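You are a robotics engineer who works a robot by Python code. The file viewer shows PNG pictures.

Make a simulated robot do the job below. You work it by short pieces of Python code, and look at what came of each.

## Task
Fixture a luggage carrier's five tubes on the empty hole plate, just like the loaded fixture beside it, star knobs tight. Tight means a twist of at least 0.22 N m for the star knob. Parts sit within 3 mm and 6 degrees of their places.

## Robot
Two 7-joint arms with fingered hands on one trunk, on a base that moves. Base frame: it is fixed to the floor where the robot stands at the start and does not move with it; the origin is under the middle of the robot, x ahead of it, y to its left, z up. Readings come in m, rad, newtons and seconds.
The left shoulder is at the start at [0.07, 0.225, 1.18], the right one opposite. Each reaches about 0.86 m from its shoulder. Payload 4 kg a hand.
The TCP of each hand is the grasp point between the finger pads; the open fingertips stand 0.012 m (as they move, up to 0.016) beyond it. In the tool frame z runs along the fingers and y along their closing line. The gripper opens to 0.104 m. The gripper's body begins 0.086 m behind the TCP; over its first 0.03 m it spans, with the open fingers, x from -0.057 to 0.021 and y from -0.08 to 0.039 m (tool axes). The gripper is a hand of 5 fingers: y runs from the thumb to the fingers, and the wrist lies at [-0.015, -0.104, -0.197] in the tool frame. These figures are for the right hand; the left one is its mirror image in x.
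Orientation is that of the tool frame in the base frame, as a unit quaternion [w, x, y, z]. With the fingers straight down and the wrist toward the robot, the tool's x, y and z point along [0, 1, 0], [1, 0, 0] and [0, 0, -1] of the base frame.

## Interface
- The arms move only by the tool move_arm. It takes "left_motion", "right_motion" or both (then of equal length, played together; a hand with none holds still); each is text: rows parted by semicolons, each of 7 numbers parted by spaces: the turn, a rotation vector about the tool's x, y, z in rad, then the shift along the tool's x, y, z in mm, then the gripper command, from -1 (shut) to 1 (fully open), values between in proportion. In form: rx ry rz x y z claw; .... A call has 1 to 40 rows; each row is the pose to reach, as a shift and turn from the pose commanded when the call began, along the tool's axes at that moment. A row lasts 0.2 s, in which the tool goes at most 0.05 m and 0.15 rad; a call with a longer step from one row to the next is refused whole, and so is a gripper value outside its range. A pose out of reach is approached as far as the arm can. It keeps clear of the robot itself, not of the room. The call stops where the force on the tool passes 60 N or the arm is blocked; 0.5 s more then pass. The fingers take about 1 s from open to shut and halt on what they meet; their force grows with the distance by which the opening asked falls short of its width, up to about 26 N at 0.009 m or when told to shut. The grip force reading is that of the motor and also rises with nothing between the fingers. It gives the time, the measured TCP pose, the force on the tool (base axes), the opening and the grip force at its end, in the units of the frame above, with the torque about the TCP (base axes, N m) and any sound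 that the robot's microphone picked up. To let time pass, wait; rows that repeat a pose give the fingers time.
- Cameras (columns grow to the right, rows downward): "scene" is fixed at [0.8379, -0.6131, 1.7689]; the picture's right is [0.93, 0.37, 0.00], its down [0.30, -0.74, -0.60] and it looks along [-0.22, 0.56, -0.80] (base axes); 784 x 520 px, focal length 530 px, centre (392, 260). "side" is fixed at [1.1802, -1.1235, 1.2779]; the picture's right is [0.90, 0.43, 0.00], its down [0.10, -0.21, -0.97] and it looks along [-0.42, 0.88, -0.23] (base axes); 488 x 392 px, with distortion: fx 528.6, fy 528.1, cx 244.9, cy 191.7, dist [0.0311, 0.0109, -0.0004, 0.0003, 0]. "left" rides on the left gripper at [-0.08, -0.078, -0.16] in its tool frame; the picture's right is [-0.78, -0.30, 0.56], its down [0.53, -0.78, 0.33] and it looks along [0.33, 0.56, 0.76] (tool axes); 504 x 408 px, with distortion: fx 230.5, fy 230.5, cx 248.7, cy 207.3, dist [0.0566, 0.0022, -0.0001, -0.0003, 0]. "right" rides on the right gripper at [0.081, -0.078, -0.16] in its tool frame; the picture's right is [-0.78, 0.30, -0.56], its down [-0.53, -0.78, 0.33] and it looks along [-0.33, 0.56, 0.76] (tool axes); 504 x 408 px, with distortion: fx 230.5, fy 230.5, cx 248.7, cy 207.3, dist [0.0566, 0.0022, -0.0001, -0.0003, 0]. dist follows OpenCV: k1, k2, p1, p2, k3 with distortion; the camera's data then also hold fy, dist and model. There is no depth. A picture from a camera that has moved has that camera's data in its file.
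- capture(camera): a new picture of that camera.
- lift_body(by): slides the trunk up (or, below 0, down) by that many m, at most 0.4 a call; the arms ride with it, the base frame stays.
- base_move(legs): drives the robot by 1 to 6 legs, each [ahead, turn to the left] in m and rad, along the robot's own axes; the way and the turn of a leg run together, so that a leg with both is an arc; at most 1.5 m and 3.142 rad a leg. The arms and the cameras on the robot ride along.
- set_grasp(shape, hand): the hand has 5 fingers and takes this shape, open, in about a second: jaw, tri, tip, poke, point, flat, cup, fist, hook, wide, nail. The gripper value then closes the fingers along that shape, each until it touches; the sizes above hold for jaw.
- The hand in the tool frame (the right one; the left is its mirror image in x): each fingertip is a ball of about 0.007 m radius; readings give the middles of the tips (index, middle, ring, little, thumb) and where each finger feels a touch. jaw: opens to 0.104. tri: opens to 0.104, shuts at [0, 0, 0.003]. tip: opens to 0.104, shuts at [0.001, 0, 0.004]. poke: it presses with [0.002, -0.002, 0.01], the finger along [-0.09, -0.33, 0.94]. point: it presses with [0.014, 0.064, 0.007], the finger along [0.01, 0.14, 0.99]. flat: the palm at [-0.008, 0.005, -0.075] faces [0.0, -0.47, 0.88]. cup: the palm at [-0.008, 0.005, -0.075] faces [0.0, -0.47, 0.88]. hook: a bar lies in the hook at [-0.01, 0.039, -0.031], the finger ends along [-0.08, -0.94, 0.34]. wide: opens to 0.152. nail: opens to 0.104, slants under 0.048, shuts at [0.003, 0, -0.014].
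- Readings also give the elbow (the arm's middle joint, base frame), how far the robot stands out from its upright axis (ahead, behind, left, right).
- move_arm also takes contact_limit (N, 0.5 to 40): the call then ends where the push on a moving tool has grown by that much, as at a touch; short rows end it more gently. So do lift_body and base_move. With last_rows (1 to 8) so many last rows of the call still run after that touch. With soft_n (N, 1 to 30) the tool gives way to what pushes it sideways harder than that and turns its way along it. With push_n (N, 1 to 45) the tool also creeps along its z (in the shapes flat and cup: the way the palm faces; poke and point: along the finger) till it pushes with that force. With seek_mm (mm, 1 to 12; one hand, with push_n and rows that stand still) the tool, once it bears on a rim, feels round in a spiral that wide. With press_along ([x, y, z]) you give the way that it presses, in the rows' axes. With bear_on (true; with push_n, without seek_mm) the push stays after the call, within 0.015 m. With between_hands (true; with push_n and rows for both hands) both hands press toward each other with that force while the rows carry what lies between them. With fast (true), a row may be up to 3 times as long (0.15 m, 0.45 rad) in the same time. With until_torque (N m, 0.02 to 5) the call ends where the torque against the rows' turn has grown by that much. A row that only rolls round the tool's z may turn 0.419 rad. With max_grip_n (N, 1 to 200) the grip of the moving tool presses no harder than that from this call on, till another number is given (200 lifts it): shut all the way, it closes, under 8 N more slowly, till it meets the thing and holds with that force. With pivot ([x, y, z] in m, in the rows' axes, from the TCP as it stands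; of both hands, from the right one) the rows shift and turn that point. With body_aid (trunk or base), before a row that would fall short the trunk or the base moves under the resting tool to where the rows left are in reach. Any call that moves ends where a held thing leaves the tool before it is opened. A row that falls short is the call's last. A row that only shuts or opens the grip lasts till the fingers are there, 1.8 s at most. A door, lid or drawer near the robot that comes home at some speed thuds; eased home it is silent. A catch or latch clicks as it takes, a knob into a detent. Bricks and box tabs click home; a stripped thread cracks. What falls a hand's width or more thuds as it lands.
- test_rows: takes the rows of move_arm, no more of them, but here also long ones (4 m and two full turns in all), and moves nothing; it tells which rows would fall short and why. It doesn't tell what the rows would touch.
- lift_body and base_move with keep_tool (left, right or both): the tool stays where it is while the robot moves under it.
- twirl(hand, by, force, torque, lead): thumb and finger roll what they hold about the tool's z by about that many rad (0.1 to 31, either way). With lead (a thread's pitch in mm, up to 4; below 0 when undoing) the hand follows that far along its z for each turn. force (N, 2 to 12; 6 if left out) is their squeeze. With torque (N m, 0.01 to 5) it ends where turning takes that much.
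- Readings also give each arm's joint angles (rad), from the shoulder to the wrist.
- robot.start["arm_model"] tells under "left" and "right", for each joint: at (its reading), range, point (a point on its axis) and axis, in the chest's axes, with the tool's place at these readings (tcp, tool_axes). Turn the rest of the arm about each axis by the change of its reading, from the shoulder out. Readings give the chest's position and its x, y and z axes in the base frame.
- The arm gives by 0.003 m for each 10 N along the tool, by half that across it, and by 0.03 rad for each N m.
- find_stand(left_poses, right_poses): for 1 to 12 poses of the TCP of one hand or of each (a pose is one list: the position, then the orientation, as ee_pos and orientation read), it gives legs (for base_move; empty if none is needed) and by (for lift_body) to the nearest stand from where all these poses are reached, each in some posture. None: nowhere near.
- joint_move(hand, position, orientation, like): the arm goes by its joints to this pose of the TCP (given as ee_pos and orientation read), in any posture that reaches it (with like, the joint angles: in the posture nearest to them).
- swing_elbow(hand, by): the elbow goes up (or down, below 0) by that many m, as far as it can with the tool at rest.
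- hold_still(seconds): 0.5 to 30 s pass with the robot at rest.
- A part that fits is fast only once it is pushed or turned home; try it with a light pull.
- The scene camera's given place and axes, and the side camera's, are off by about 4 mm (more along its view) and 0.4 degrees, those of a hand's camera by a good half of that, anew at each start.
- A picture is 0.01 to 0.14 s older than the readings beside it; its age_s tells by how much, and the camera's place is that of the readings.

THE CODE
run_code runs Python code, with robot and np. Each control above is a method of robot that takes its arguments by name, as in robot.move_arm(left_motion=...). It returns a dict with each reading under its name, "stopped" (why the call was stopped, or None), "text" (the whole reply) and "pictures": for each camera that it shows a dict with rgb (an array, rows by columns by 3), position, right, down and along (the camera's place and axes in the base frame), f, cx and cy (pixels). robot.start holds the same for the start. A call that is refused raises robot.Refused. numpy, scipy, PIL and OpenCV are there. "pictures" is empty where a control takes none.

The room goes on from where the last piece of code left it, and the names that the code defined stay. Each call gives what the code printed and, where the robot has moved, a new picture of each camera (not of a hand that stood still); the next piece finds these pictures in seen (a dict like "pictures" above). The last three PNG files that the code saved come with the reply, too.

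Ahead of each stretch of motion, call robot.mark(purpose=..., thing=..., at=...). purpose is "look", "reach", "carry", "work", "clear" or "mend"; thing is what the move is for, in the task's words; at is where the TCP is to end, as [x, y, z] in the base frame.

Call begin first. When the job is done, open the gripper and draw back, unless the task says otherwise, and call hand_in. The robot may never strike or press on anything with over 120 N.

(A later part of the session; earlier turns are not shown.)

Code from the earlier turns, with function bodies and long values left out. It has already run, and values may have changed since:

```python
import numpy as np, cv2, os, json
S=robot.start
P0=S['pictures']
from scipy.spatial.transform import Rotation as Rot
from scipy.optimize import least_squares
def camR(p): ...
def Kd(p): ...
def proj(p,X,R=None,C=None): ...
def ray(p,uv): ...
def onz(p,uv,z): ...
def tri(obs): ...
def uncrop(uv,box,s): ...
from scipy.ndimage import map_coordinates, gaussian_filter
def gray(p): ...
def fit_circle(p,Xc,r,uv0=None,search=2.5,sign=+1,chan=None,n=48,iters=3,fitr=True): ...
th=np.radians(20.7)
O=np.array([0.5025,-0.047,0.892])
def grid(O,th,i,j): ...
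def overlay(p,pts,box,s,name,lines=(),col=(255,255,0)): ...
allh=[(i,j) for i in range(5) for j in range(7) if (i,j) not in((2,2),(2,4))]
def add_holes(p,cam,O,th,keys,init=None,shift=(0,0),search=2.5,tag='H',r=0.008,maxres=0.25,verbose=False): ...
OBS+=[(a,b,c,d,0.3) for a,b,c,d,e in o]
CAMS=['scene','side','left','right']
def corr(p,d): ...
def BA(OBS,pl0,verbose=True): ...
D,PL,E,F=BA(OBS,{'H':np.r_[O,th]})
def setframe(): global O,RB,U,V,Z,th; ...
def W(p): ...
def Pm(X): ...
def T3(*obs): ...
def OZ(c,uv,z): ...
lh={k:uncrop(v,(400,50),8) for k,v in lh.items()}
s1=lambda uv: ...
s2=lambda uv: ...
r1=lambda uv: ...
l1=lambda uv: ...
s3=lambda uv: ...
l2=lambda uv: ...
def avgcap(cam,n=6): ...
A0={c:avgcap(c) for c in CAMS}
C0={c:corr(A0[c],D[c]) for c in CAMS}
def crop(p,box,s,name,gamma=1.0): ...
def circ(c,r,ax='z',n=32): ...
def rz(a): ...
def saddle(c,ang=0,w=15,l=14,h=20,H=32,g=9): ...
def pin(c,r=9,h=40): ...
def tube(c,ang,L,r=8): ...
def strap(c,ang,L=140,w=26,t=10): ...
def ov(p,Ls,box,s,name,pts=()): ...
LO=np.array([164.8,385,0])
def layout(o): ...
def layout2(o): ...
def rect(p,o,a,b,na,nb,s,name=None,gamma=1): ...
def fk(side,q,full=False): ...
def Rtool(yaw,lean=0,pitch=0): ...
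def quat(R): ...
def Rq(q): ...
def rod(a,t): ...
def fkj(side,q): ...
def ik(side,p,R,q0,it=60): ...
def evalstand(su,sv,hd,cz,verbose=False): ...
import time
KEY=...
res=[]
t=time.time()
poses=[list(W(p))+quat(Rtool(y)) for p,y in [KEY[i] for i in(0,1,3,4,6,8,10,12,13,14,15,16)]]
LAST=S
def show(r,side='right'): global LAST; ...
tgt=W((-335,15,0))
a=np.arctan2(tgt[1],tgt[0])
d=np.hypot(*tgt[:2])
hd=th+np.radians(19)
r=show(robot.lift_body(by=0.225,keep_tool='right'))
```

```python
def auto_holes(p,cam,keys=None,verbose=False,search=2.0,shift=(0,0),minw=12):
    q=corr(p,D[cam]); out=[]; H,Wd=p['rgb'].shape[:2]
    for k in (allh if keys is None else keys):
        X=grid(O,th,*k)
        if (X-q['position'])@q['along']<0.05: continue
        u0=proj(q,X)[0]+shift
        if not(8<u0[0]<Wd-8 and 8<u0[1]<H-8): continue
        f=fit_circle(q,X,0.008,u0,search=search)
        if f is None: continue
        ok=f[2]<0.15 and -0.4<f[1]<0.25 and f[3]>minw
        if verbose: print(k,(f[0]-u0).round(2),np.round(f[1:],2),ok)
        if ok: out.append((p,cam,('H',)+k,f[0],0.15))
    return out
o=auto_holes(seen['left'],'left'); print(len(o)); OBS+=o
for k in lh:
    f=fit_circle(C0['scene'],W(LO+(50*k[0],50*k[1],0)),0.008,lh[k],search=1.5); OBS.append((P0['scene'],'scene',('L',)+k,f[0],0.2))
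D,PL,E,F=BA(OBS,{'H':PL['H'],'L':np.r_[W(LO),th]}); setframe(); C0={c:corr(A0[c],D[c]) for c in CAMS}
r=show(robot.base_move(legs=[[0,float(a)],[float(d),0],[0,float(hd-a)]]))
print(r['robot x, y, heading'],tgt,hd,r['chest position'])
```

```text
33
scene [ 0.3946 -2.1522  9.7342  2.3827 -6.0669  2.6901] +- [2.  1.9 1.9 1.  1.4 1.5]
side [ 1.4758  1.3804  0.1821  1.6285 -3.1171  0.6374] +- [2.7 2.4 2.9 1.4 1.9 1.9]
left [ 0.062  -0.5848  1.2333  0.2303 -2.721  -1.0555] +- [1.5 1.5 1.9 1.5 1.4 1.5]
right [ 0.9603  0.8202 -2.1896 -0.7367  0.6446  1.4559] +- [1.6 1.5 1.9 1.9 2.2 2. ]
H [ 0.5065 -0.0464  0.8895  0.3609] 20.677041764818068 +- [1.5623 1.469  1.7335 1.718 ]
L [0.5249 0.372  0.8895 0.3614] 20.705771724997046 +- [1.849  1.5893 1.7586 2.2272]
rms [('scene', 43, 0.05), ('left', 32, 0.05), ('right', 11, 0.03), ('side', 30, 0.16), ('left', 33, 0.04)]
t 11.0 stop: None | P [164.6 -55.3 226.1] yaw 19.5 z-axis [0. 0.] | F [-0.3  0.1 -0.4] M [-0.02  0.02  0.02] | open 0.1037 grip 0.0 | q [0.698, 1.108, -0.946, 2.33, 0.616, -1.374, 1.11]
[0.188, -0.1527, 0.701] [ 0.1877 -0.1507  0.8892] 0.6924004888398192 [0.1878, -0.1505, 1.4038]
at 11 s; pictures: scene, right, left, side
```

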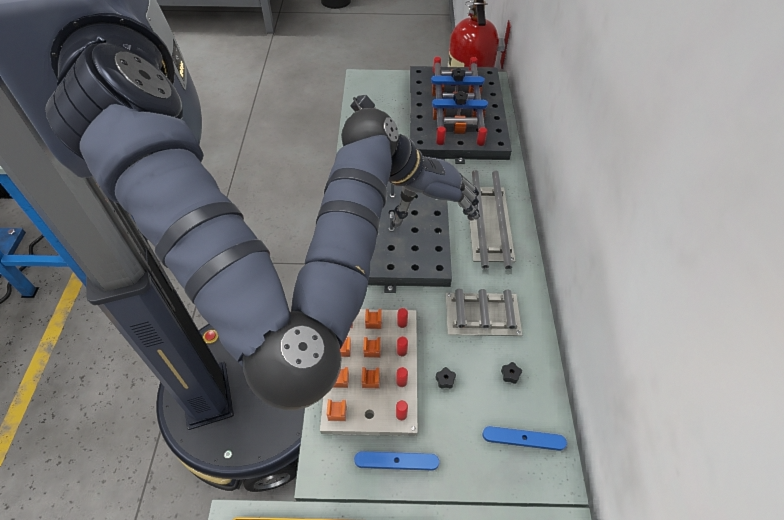

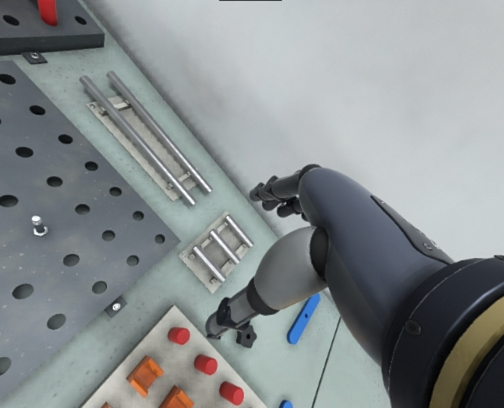

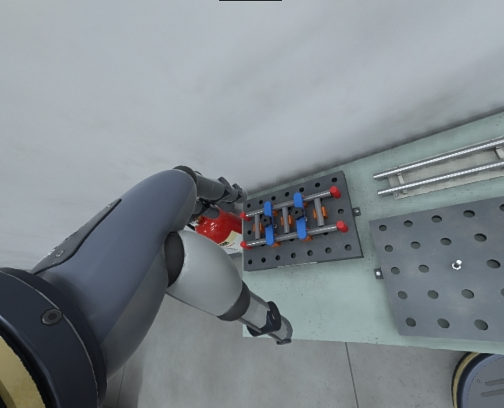

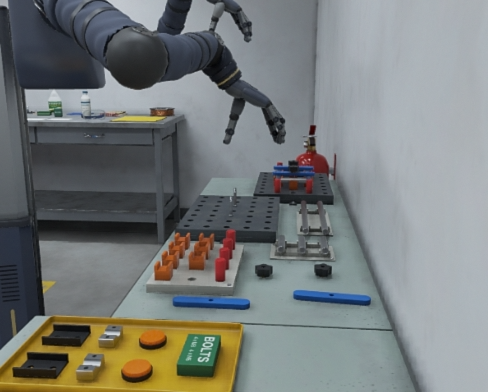

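```python
o=auto_holes(seen['right'],'right',verbose=True,search=3); o2=auto_holes(seen['left'],'left'); print(len(o),len(o2))
OBS+=o+o2
D,PL,E,F=BA(OBS,PL); setframe(); C0={c:corr(A0[c],D[c]) for c in CAMS}; print(E)
A1={c:avgcap(c,4) for c in('left','right')}
crop(A1['left'],(235,160,370,280),8,'a.png',0.7)
ov(corr(A1['left'],D['left']),layout(LO)+layout2(LO),(235,160,370,280),8,'b.png')
```

```text
(1, 0) [0.35 1.3 ] [ 0.11  0.07 49.9 ] True
(1, 1) [0.4  1.24] [ 0.18  0.08 46.36] True
(2, 0) [0.38 1.08] [ 0.12  0.07 53.05] True
(2, 1) [0.32 1.08] [ 0.06  0.06 46.93] True
(3, 0) [0.18 0.9 ] [ 0.1   0.07 50.75] True
(3, 1) [0.26 0.87] [ 0.01  0.08 50.63] True
(3, 2) [0.25 0.99] [ 0.06  0.06 45.59] True
(3, 3) [0.3  0.97] [-0.05  0.05 53.17] True
(3, 4) [0.35 1.05] [-0.04  0.07 55.2 ] True
(4, 0) [0.19 0.75] [-0.05  0.06 47.28] True
(4, 1) [0.17 0.81] [ 0.04  0.05 49.11] True
(4, 2) [0.2 0.9] [ 0.04  0.06 49.02] True
(4, 3) [0.26 0.89] [-0.01  0.07 50.6 ] True
(4, 4) [0.29 0.9 ] [-0.03  0.07 55.77] True
(4, 5) [0.37 0.94] [-0.16  0.06 49.77] True
15 17
scene [ 1.2949 -1.0111  9.1847  2.4704 -6.5795  2.1456] +- [1.8 1.6 1.7 1.  1.3 1.4]
side [ 1.8711  1.9307 -0.9312  1.7109 -3.8568  0.5169] +- [2.7 2.4 2.7 1.4 1.8 1.9]
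left [ 0.2098 -1.9929  2.5149 -0.1086 -2.338  -1.3756] +- [1.1 1.1 1.5 1.4 1.3 1.4]
right [ 1.6631 -0.2328 -0.9475 -0.3202  0.0022  1.0137] +- [1.3 1.  1.5 1.5 1.9 1.5]
H [ 0.5083 -0.047   0.8891  0.3602] 20.635657934514004 +- [0.8017 0.798  1.7009 1.5693]
L [0.5271 0.3714 0.8891 0.3607] 20.664356191232248 +- [0.9459 0.9939 1.7267 2.1149]
rms [('scene', 43, 0.05), ('left', 32, 0.05), ('right', 11, 0.03), ('side', 30, 0.16), ('left', 33, 0.04), ('right', 15, 0.05), ('left', 17, 0.06)]
{1: array([-0.0004, -0.0003, -0.0006, -0.0004, -0.    , -0.    ]), 2: array([-0.    ,  0.0001, -0.    , -0.    ,  0.0002,  0.0002]), 4: array([ 0.0004,  0.0001,  0.0003, -0.0002, -0.001 , -0.0003]), 5: array([ 0.0001, -0.0001,  0.    , -0.    , -0.0002, -0.0001]), 6: array([-0.    ,  0.0001,  0.0003,  0.0006,  0.0007,  0.0002])}
at 11 s; pictures: a.png, b.png
```

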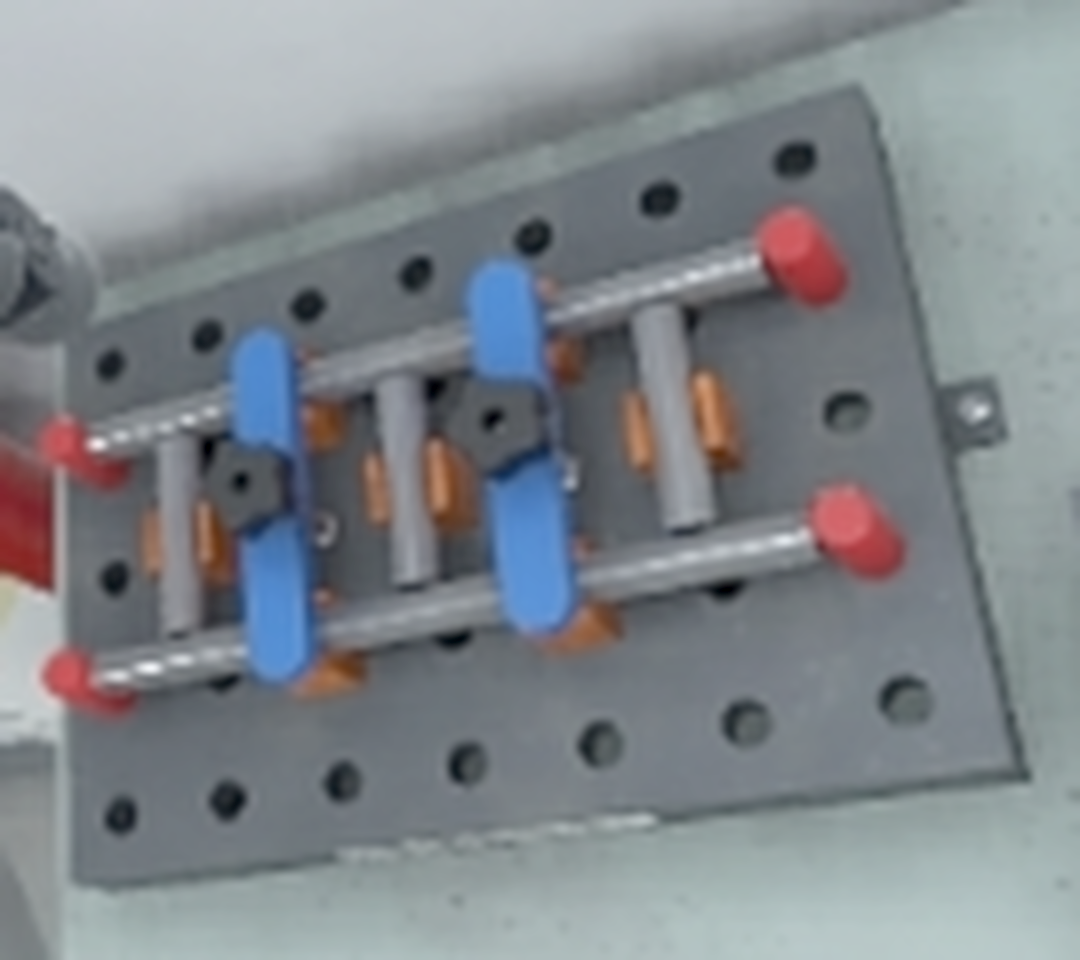

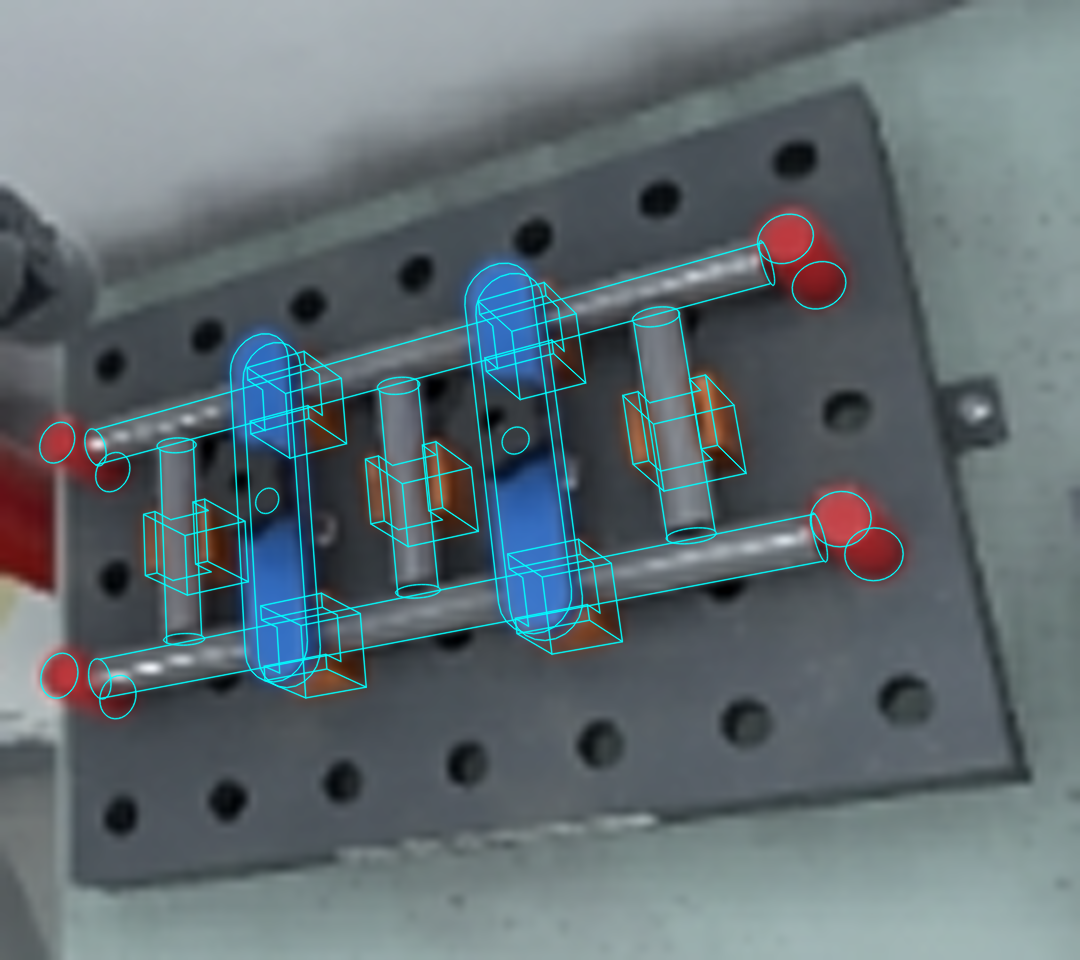

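```python
r=show(robot.set_grasp(shape='tri',hand='right')); print(r['right_fingertips'])
def smooth(t): t=np.clip(t,0,1); return t*t*(3-2*t)
def pose(r=None):
    r=LAST if r is None else r
    return np.array(r['right_ee_pos']),Rq(r['right_orientation'])
def claw(w): return float(np.clip(2*w/104.-1,-1,1))   # opening in mm
CL=1.0
def plan(pts,R1=None,cl=None,rad=30,vmax=44,acc=14,rot=(0.1,0.9),clw=(0.0,0.8),v0=None,v1=None,start=None):
    """pts: waypoints in plate mm after the present pose; corners are rounded. Gives world poses, one a row."""
    p0,R0=pose() if start is None else start
    P=[Pm(p0)]+[np.array(p,float) for p in pts]; R1=R0 if R1 is None else R1
    rads=rad if np.ndim(rad) else [rad]*len(P)
    Q=[P[0]]
    for i in range(1,len(P)-1):
        a,b=P[i-1]-P[i],P[i+1]-P[i]; la,lb=np.linalg.norm(a),np.linalg.norm(b)
        ra=min(rads[i-1],la*(1 if i==1 else .5)); rb=min(rads[i-1],lb*(1 if i==len(P)-2 else .5))
        A,B=P[i]+a/la*ra,P[i]+b/lb*rb
        Q+=[(1-t)**2*A+2*t*(1-t)*P[i]+t*t*B for t in np.linspace(0,1,20)]
    Q.append(P[-1]); Q=np.array(Q); s=np.r_[0,np.cumsum(np.linalg.norm(np.diff(Q,axis=0),axis=1)+1e-9)]
    f=np.linspace(0,1,401); X=np.stack([np.interp(f*s[-1],s,Q[:,k]) for k in range(3)],1)
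    rv=Rot.from_matrix(R0.T@R1).as_rotvec(); g=np.clip((f-rot[0])/(rot[1]-rot[0]),0,1); g=0.5*g+0.5*smooth(g)
    m=np.maximum(np.linalg.norm(np.diff(X,axis=0),axis=1),np.diff(g)*np.linalg.norm(rv)*vmax/0.135)+1e-9
    m=np.r_[0,np.cumsum(m)]; mm=(m[1:]+m[:-1])/2
    v=np.minimum(vmax,np.minimum(np.sqrt(2*(v0 or acc)*mm),np.sqrt(2*(v1 or acc)*(m[-1]-mm))))
    T=np.r_[0,np.cumsum(np.diff(m)/v)]; n=max(1,int(np.ceil(T[-1]))); ff=np.interp(np.arange(1,n+1)/n*T[-1],T,f)
    out=[]
    for x in ff:
        c=CL if cl is None else CL+(cl-CL)*np.clip((x-clw[0])/(clw[1]-clw[0]),0,1)
        out.append((W([np.interp(x,f,X[:,k]) for k in range(3)]),R0@Rot.from_rotvec(rv*np.interp(x,f,g)).as_matrix(),c))
    return out
def rows(L):
    p0,R0=pose()
    return '; '.join(' '.join('%.4f'%x for x in np.r_[Rot.from_matrix(R0.T@R).as_rotvec(),R0.T@(p-p0)*1000,c]) for p,R,c in L)
def run(L,**kw):
    global CL
    r=robot.move_arm(right_motion=rows(L),**kw); CL=L[-1][2]; return show(r)
def test(L): print(len(L),'rows:',robot.test_rows(right_motion=rows(L))['text'])
def mark(purpose,thing,p): robot.mark(purpose=purpose,thing=thing,at=[round(float(x),4) for x in W(p)])
L=plan([(125,-305,100),(125,-305,65)],Rtool(45),claw(42)); test(L)
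L=plan([(125,-305,100),(125,-305,20)],Rtool(30),claw(42)); L+=plan([(125,-305,90),(150,300,100),(150,300,30)],Rtool(60),start=L[-1][:2]); test(L[::2])
```

```text
t 11.9 stop: None | P [163.  -54.2 226.5] yaw 19.5 z-axis [0. 0.] | F [ 0.2  1.3 -0.2] M [ 0.    0.   -0.01] | open 0.1018 grip 0.1 | q [0.698, 1.108, -0.946, 2.33, 0.616, -1.374, 1.11]
[[0.0096, 0.0584, 0.0027], [-0.0089, 0.0596, 0.0039], [-0.0256, -0.0079, -0.0501], [-0.0372, -0.0083, -0.0557], [-0.0009, -0.0591, 0.0022]]
11 rows: every row is in reach
right fingertips at the last pose, as now bent (base frame): [[0.75, -0.231, 0.951], [0.767, -0.237, 0.95], [0.754, -0.305, 1.004], [0.764, -0.311, 1.01], [0.71, -0.341, 0.952]]
16 rows: every row is in reach
right fingertips at the last pose, as now bent (base frame): [[0.543, 0.346, 0.925], [0.561, 0.344, 0.924], [0.566, 0.275, 0.978], [0.578, 0.272, 0.984], [0.533, 0.229, 0.926]]
at 12 s; pictures: scene, side
```

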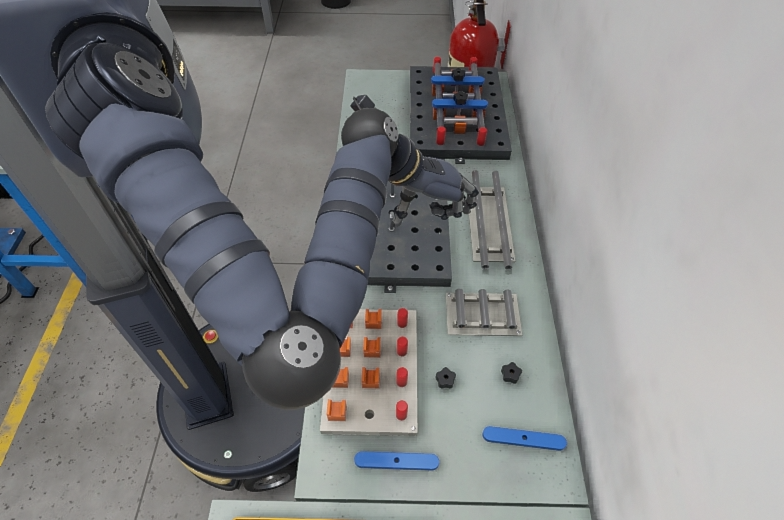

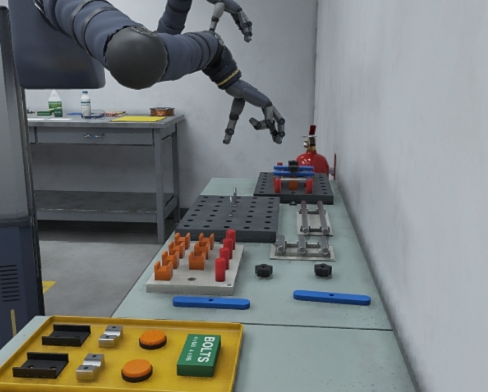

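```python
mark('reach','red stop pin in the tray',(125,-125,13))
r=run(plan([(125,-125,110),(125,-125,52)],Rtool(45),claw(40),rad=45))
print(r['right_fingertips']); print(r['text'][-600:])
def TRAY(tz=-11.7,skip=()):
    return sum([saddle((u,v,tz),0,14.5,13) for u in(15,70) for v in(-125,-185,-245,-305) if (u,v)!=(70,-305) and (u,v) not in skip],[])+sum([pin((125,v,tz),9,42) for v in(-125,-185,-245,-305) if (125,v) not in skip],[])
def tips(r=None):
    r=LAST if r is None else r; p,R=pose(r); return [Pm(p+R@np.array(t)) for t in r['right_fingertips']]
p=r['pictures']['right']; ov(corr(p,D['right']),TRAY(),(0,100,380,408),3,'a.png',pts=tips())
```

```text
t 14.0 stop: None | P [ 126.6 -125.9   52.7] yaw 44.9 z-axis [-0.3 -0.2] | F [-0.7 -0.8  0.3] M [ 0.01 -0.01  0.01] | open 0.0389 grip 0.1 | q [0.332, 1.278, -1.126, 2.032, 0.393, -0.518, 0.782]
[[0.0088, 0.0267, 0.004], [-0.0089, 0.0263, 0.0036], [-0.0247, -0.0064, -0.0546], [-0.0358, -0.0082, -0.0621], [-0.0001, -0.0284, 0.0027]]
pe: tri
right_fingertips: [[0.0088, 0.0267, 0.004], [-0.0089, 0.0263, 0.0036], [-0.0247, -0.0064, -0.0546], [-0.0358, -0.0082, -0.0621], [-0.0001, -0.0284, 0.0027]]
right_joint angles: [0.332, 1.278, -1.126, 2.032, 0.393, -0.518, 0.782]
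right_elbow: [0.6218, -0.4868, 1.2994]
right joints allow a turn about the tool's z of: [2.443, -0.175]
trunk travel left (down, up): [-0.899, 0.041]
robot x, y, heading: [0.188, -0.1527, 0.701]
stands out: [0.573, 0.27, 0.514, 0.609]
chest position: [0.1876, -0.1504, 1.4038]
chest axes: [[0.7631, 0.6462, -0.0001], [-0.6462, 0.7631, 0.0001], [0.0001, 0.0, 1.0]]
Traceback (most recent call last):
  File "code21", line 9, in <module>
    p=r['pictures']['right']; ov(corr(p,D['right']),TRAY(),(0,100,380,408),3,'a.png',pts=tips())
      ~~~~~~~~~~~~~^^^^^^^^^
KeyError: 'right'
at 14 s; pictures: scene, right, side
```

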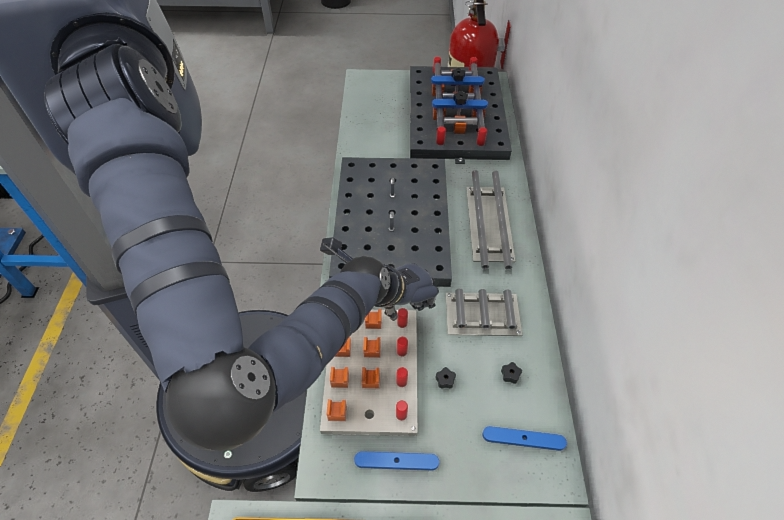

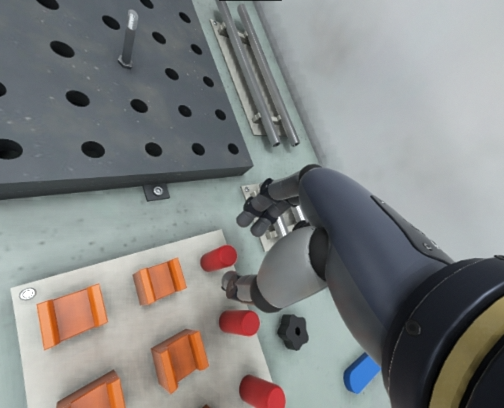

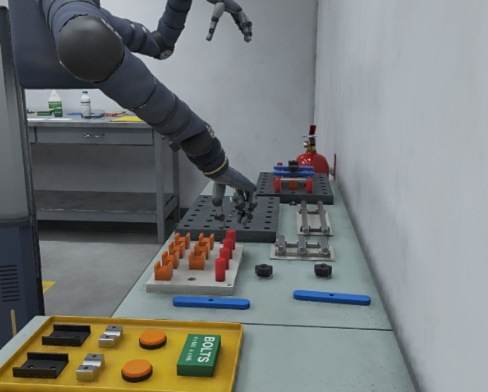

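```python
p=avgcap('right',3)
o=auto_holes(p,'right',verbose=True,search=3); OBS+=o
D,PL,E,F=BA(OBS,PL); setframe(); C0={c:corr(A0[c],D[c]) for c in CAMS}; print(E)
def locate(p,keys=None,cam='right',verbose=True):
    """camera pose from the plate holes (with the reading as a prior)"""
    o=auto_holes(p,cam,keys,search=3)
    q0=corr(p,D[cam])
    if len(o)<3: 
        if verbose: print('few holes',len(o))
        return q0
    X=[grid(O,th,*x[2][1:]) for x in o]; uv=np.array([x[3] for x in o])
    s=least_squares(lambda d:np.r_[((proj(corr(q0,d),X)-uv)/0.12).ravel(),d/np.array([.0005]*3+[.0015]*3)],np.zeros(6),loss='soft_l1',x_scale=1e-3)
    q=corr(q0,s.x); 
    t=np.array([0.081,-0.078,-0.16]); pt,_=pose(); c=camR(q0)@(pt-q0['position'])
    q['tcp']=Pm(q['position']+camR(q).T@c)
    if verbose: print('holes',len(o),'rms',round(float(np.sqrt(((proj(q,X)-uv)**2).mean())),2),'tcp by holes',q['tcp'].round(1),'read',Pm(pt).round(1))
    return q
q=locate(p)
ov(q,TRAY(),(0,170,340,408),4,'a.png',pts=tips())
```

```text
(0, 0) [-3.44 -2.35] [ 0.15  0.12 49.16] True
(1, 0) [-2.69 -2.03] [ 0.19  0.09 57.21] True
(1, 1) [-2.63 -2.16] [ 0.13  0.09 52.63] True
(1, 2) [-2.52 -2.17] [ 0.07  0.08 52.03] True
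(2, 0) [-1.98 -1.71] [ 0.06  0.08 52.34] True
(2, 1) [-2.04 -1.8 ] [ 0.03  0.06 53.48] True
(2, 3) [-2.02 -1.82] [-0.03  0.07 49.84] True
(3, 0) [-1.58 -1.57] [-0.05  0.07 47.87] True
(3, 1) [-1.69 -1.57] [-0.01  0.04 47.65] True
(3, 2) [-1.64 -1.56] [-0.01  0.07 50.2 ] True
(3, 3) [-1.63 -1.61] [-0.05  0.05 51.3 ] True
(4, 0) [-1.27 -1.29] [-0.03  0.06 47.26] True
(4, 1) [-1.41 -1.4 ] [-0.02  0.04 45.18] True
(4, 2) [-1.4  -1.37] [-0.08  0.06 48.25] True
(4, 3) [-1.43 -1.44] [-0.07  0.06 44.91] True
(4, 4) [-1.45 -1.44] [-0.07  0.07 49.39] True
scene [-0.8889 -1.1862  8.833   2.4369 -7.1146  1.1476] +- [1.6 1.5 1.6 1.  1.3 1.4]
side [-0.3622  1.6148 -1.0225  1.6476 -4.4046  0.0509] +- [2.5 2.4 2.6 1.4 1.7 1.9]
left [ 0.5783 -1.3692  1.3751 -0.5767 -2.5383 -2.4454] +- [1.1 1.  1.5 1.4 1.3 1.3]
right [ 2.0095  1.3172 -1.7767 -0.048   0.8236 -0.5909] +- [1.1 0.8 1.4 1.2 1.3 1.3]
H [ 0.5068 -0.0476  0.8895  0.359 ] 20.567425859998195 +- [0.589  0.6018 1.685  1.4944]
L [0.526  0.3708 0.8895 0.3595] 20.597353684559646 +- [0.839  0.8334 1.7111 2.0617]
rms [('scene', 43, 0.05), ('left', 32, 0.05), ('right', 11, 0.03), ('side', 30, 0.16), ('left', 33, 0.04), ('right', 15, 0.06), ('left', 17, 0.06), ('right', 16, 0.05)]
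{1: array([-0.0003, -0.0003, -0.0007, -0.0005, -0.0002,  0.0001]), 2: array([-0.    ,  0.0001,  0.    ,  0.0002,  0.    ,  0.0004]), 4: array([ 0.0005,  0.    ,  0.0003, -0.0003, -0.0013, -0.0002]), 5: array([-0.0003, -0.0004, -0.    , -0.0001,  0.0004, -0.0005]), 6: array([-0.0001,  0.0002,  0.0003,  0.0007,  0.0013, -0.0001]), 7: array([ 0.0005,  0.0004, -0.    , -0.0001, -0.0003,  0.    ])}
holes 15 rms 0.04 tcp by holes [ 128.7 -126.2   52.4] read [ 128.3 -125.7   52.3]
at 14 s; pictures: a.png
```

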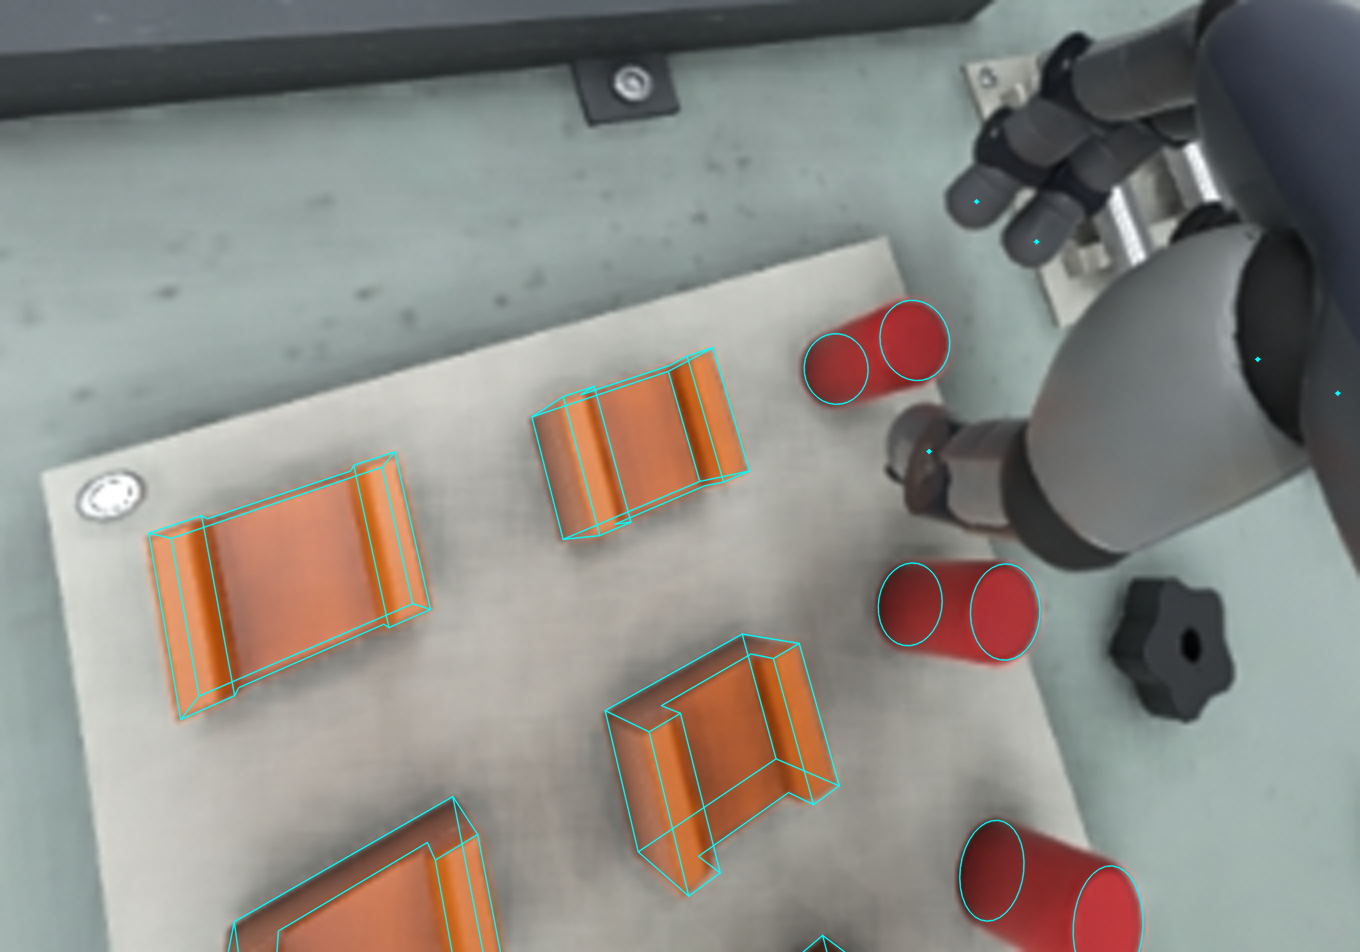

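```python
def hold(n,c,at=None):
    p,R=pose() if at is None else at[:2]
    return [(p,R,c)]*n
L=plan([(124.8,-124.7,40),(124.8,-124.7,13)],Rtool(45),rad=10,vmax=20,acc=8)
L+=hold(1,CL,L[-1])+hold(1,-1,L[-1])
r=run(L,max_grip_n=14)
print(r['right_fingertips']); print([l for l in r['text'].split('\n') if 'touch' in l or 'sound' in l])
p=avgcap('right',3); q=locate(p)
ov(q,TRAY(),(120,130,340,330),5,'a.png',pts=tips())
```

```text
t 17.1 stop: None | P [ 125.  -124.4   12. ] yaw 45.4 z-axis [0.2 0.3] | F [0.  0.1 0.1] M [-0.04  0.   -0.02] | open 0.0122 grip 5.8 | q [0.271, 1.194, -1.119, 1.922, 0.295, -0.461, 0.806]
[[0.0089, 0.0092, 0.0046], [-0.0073, 0.0124, 0.0045], [-0.0247, -0.0064, -0.0546], [-0.0361, -0.0076, -0.0602], [0.0006, -0.0197, 0.0032]]
['right_touch: [[0.0062, 0.0042, 0.005], -, -, -, [-0.001, -0.0137, 0.0031]]']
holes 11 rms 0.02 tcp by holes [ 123.9 -124.9   12.6] read [ 125.  -124.4   12. ]
at 17 s; pictures: scene, right, side, a.png
```

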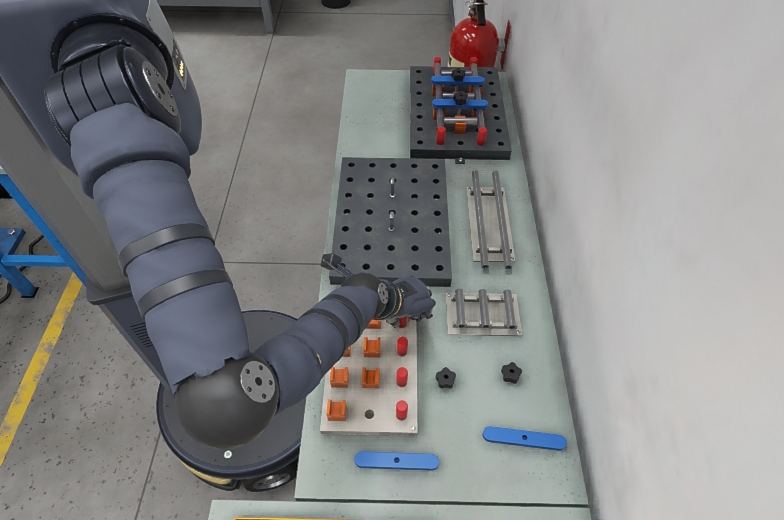

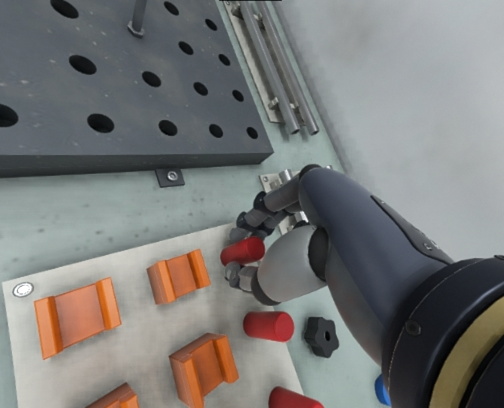

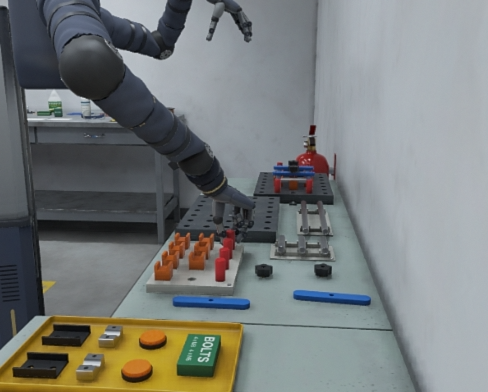

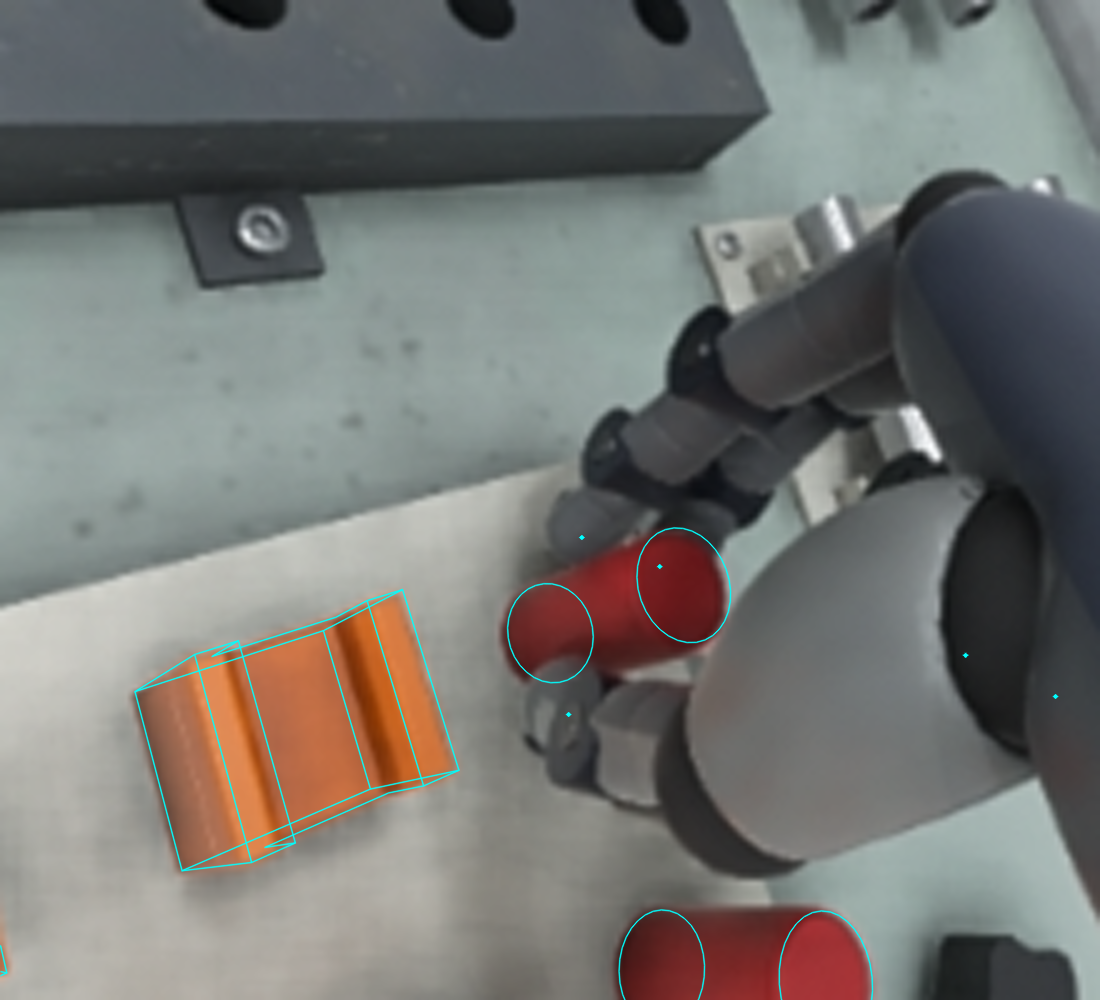

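```python
r=robot.capture(camera='right'); print(r['text'])
r=show(robot.hold_still(seconds=0.5)); print(r['right_fingertips'], r.get('right_touch'))
p=avgcap('right',3); crop(p,(200,190,300,310),9,'a.png',0.7)
crop(avgcap('scene',3),(370,270,450,340),12,'b.png',0.8); crop(avgcap('side',3),(200,200,270,270),14,'c.png',0.8)
```

```text
taken
t 17.6 stop: None | P [ 124.9 -124.8   11.6] yaw 45.4 z-axis [0.2 0.3] | F [-1.1 -0.2 -0.4] M [-0.02  0.02 -0.02] | open 0.0117 grip 9.7 | q [0.269, 1.194, -1.121, 1.922, 0.295, -0.461, 0.808]
[[0.0087, 0.0103, 0.0043], [-0.0095, 0.0099, 0.003], [-0.0251, -0.0064, -0.0594], [-0.0366, -0.0075, -0.0645], [0.0003, -0.0161, 0.0029]] [[0.0055, 0.0066, 0.0045], [-0.0073, 0.0071, 0.0024], None, None, [-0.0003, -0.0115, 0.0034]]
at 18 s; pictures: scene, side, a.png, b.png, c.png
```

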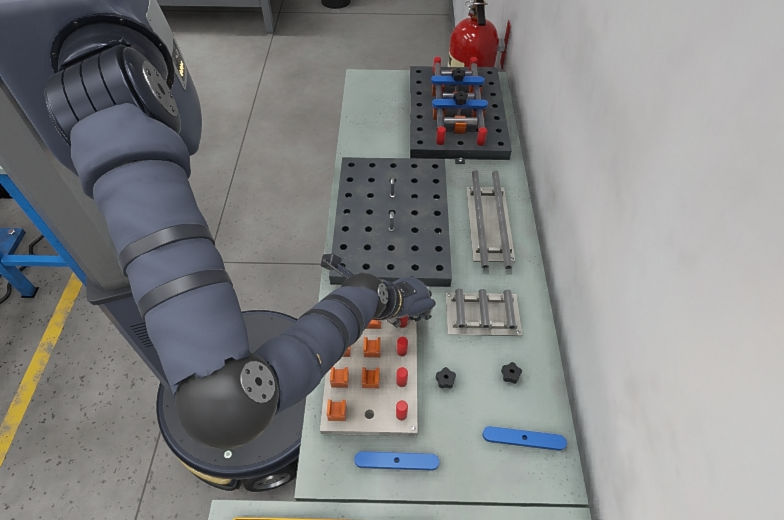

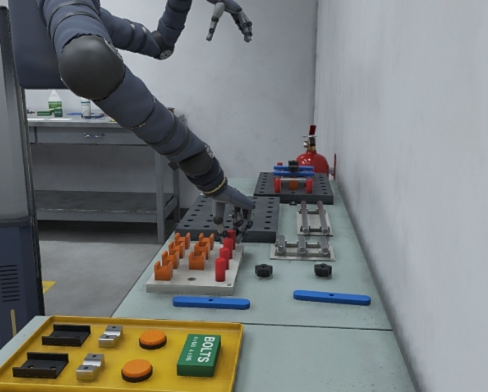

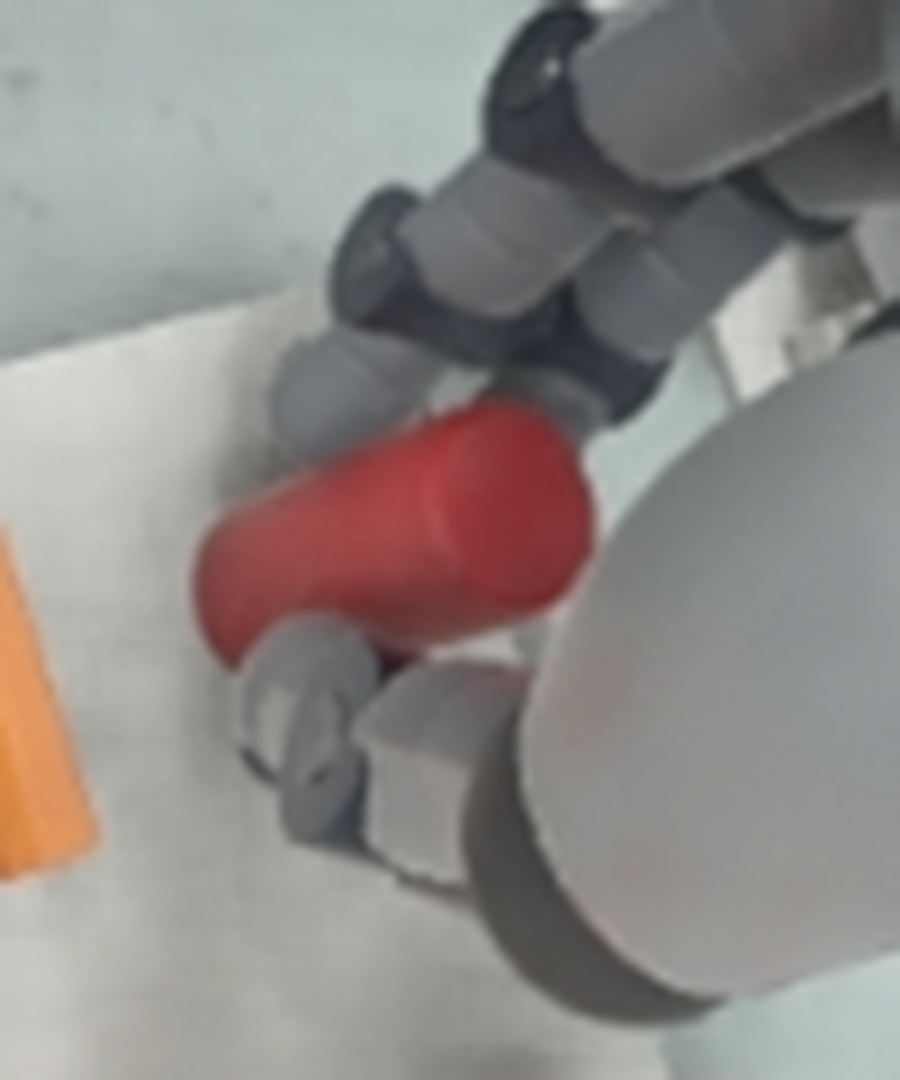

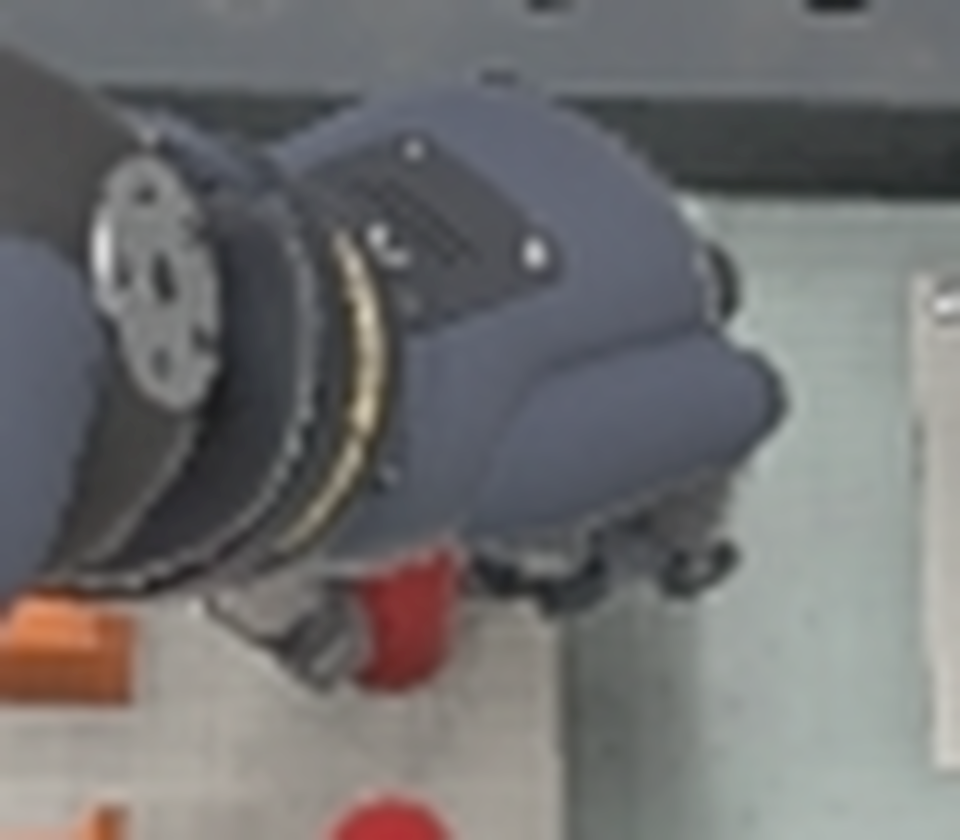

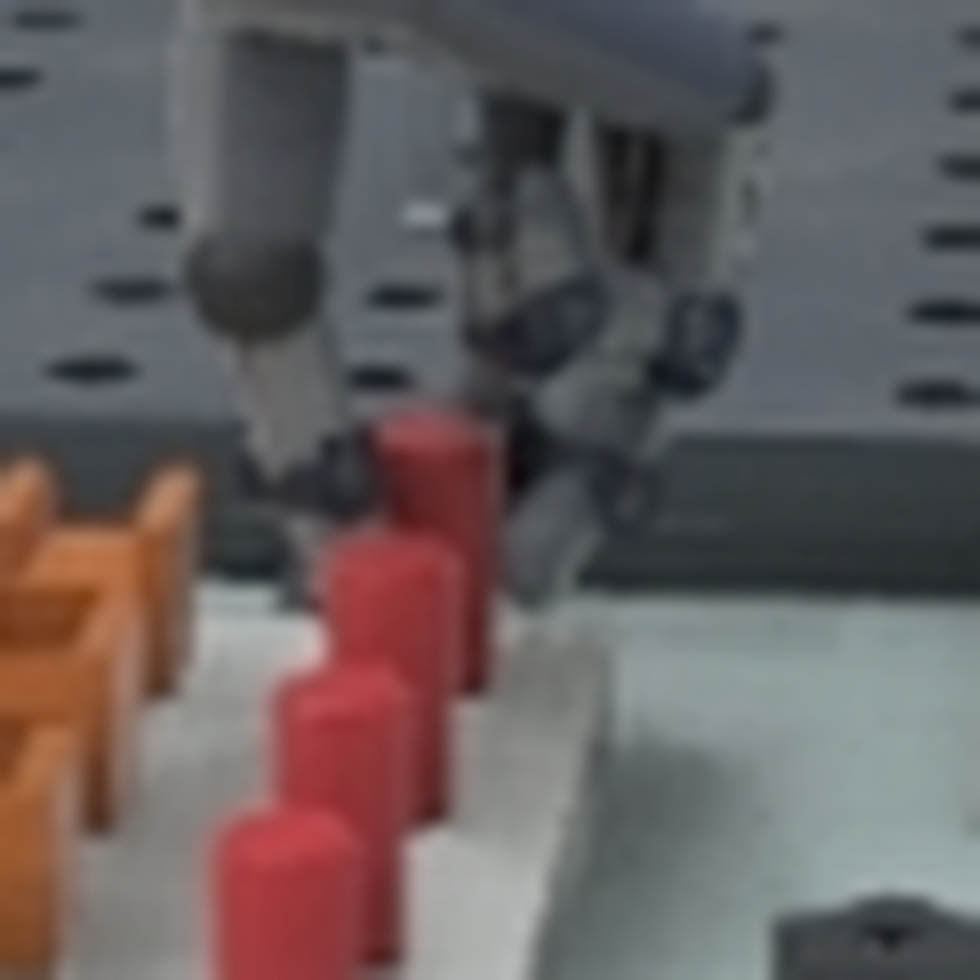

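```python
def redness(p):
    a=p['rgb'].astype(float); return a[...,0]-(a[...,1]+a[...,2])/2
def pin_sil(q,c,ax,r=9,h=42,n=14):
    """silhouette points of a cylinder: base centre c (plate mm), axis ax"""
    ax=ax/np.linalg.norm(ax); C=Pm(q['position']); d=C-c; d-=ax*(d@ax); dn=np.linalg.norm(d); d/=dn; e=np.cross(ax,d)
    b=np.arccos(r/dn); P=[]
    for a in np.linspace(-b,b,n+4): P.append(c+r*(np.cos(a)*d+np.sin(a)*e))
    for t in np.linspace(0,h,n+2)[1:-1]: P.append(c+ax*t+r*(np.cos(b)*d+np.sin(b)*e))
    for a in np.linspace(b,2*np.pi-b,n+8): P.append(c+ax*h+r*(np.cos(a)*d+np.sin(a)*e))
    for t in np.linspace(h,0,n+2)[1:-1]: P.append(c+ax*t+r*(np.cos(b)*d-np.sin(b)*e))
    return np.array(P)
def edge_meas(ch,E,N,search,ming):
    s=np.arange(-search,search+.01,.1); Q=E[:,None,:]+s[None,:,None]*N[:,None,:]
    Vv=map_coordinates(ch,[Q[...,1],Q[...,0]],order=3,mode='nearest'); G=-np.gradient(Vv,axis=1)*10
    k=G.argmax(1); w=(G.max(1)>ming)&(k>0)&(k<len(s)-1)
    return E+s[k][:,None]*N,w
def fit_pin(q,c0,gz=21,sig=(1.5,1.5,0.7),sigt=4,r=9,h=42,name=None):
    ch=gaussian_filter(redness(q),0.6); g0=np.array(c0,float)+[0,0,gz]
    def model(x):
        ax=np.array([np.radians(x[3]),np.radians(x[4]),1.]); ax/=np.linalg.norm(ax); return g0+x[:3]-ax*gz,ax
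    x=np.zeros(6)
    for search in(4,3,2,1.5):
        E=proj(q,W(pin_sil(q,*model(x),r,h))); T=np.roll(E,-1,0)-np.roll(E,1,0); N=np.c_[T[:,1],-T[:,0]]; N/=np.linalg.norm(N,axis=1)[:,None]
        if ((E-E.mean(0))*N).sum()<0: N=-N
        Mq,w=edge_meas(ch,E,N,search,8)
        f=lambda x:np.r_[(((proj(q,W(pin_sil(q,*model(x),r,h)))-Mq)*N).sum(1)+x[5])[w]/0.3,x[:3]/np.array(sig),x[3:5]/sigt,x[5]/0.3]
        s=least_squares(f,x,loss='cauchy',f_scale=1.0); x=s.x
    c,ax=model(x)
    if name:
        m=proj(q,W(g0))[0].astype(int); overlay(q,Mq[w],(m[0]-45,m[1]-40,m[0]+45,m[1]+40),10,name,[proj(q,W(pin_sil(q,c,ax,r,h)))],col=(0,255,255))
    print('pin base',c.round(1),'tilt',x[3:5].round(1),'peg tip',(c-ax*16).round(1),'n',w.sum(),'bias',x[5].round(2))
    return c,ax
q=locate(p); c,ax=fit_pin(q,(125,-125,-11.7),name='a.png')
def tocam(q,c): return camR(q)@(W(c)-q['position'])
def fromcam(q,c): return Pm(q['position']+camR(q).T@c)
incam=tocam(q,c); print('tcp-base',q['tcp']-c)
CL=-1
L=plan([(124.9,-124.8,95),(150,300,95),(150,300,50)],Rtool(45),rad=[50,40],v0=5,v1=9); test(L)
```

```text
holes 11 rms 0.04 tcp by holes [ 123.6 -125.3   12.2] read [ 124.9 -124.8   11.6]
pin base [ 125.8 -125.   -11.7] tilt [-2.8  0.4] peg tip [ 126.6 -125.1  -27.7] n 55 bias 0.6
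tcp-base [-2.1798 -0.2455 23.9047]
19 rows: every row is in reach
right fingertips at the last pose, as now bent (base frame): [[0.538, 0.3, 0.936], [0.555, 0.294, 0.937], [0.562, 0.271, 0.999], [0.572, 0.266, 1.005], [0.535, 0.273, 0.937]]
at 18 s; pictures: scene, side, a.png
```

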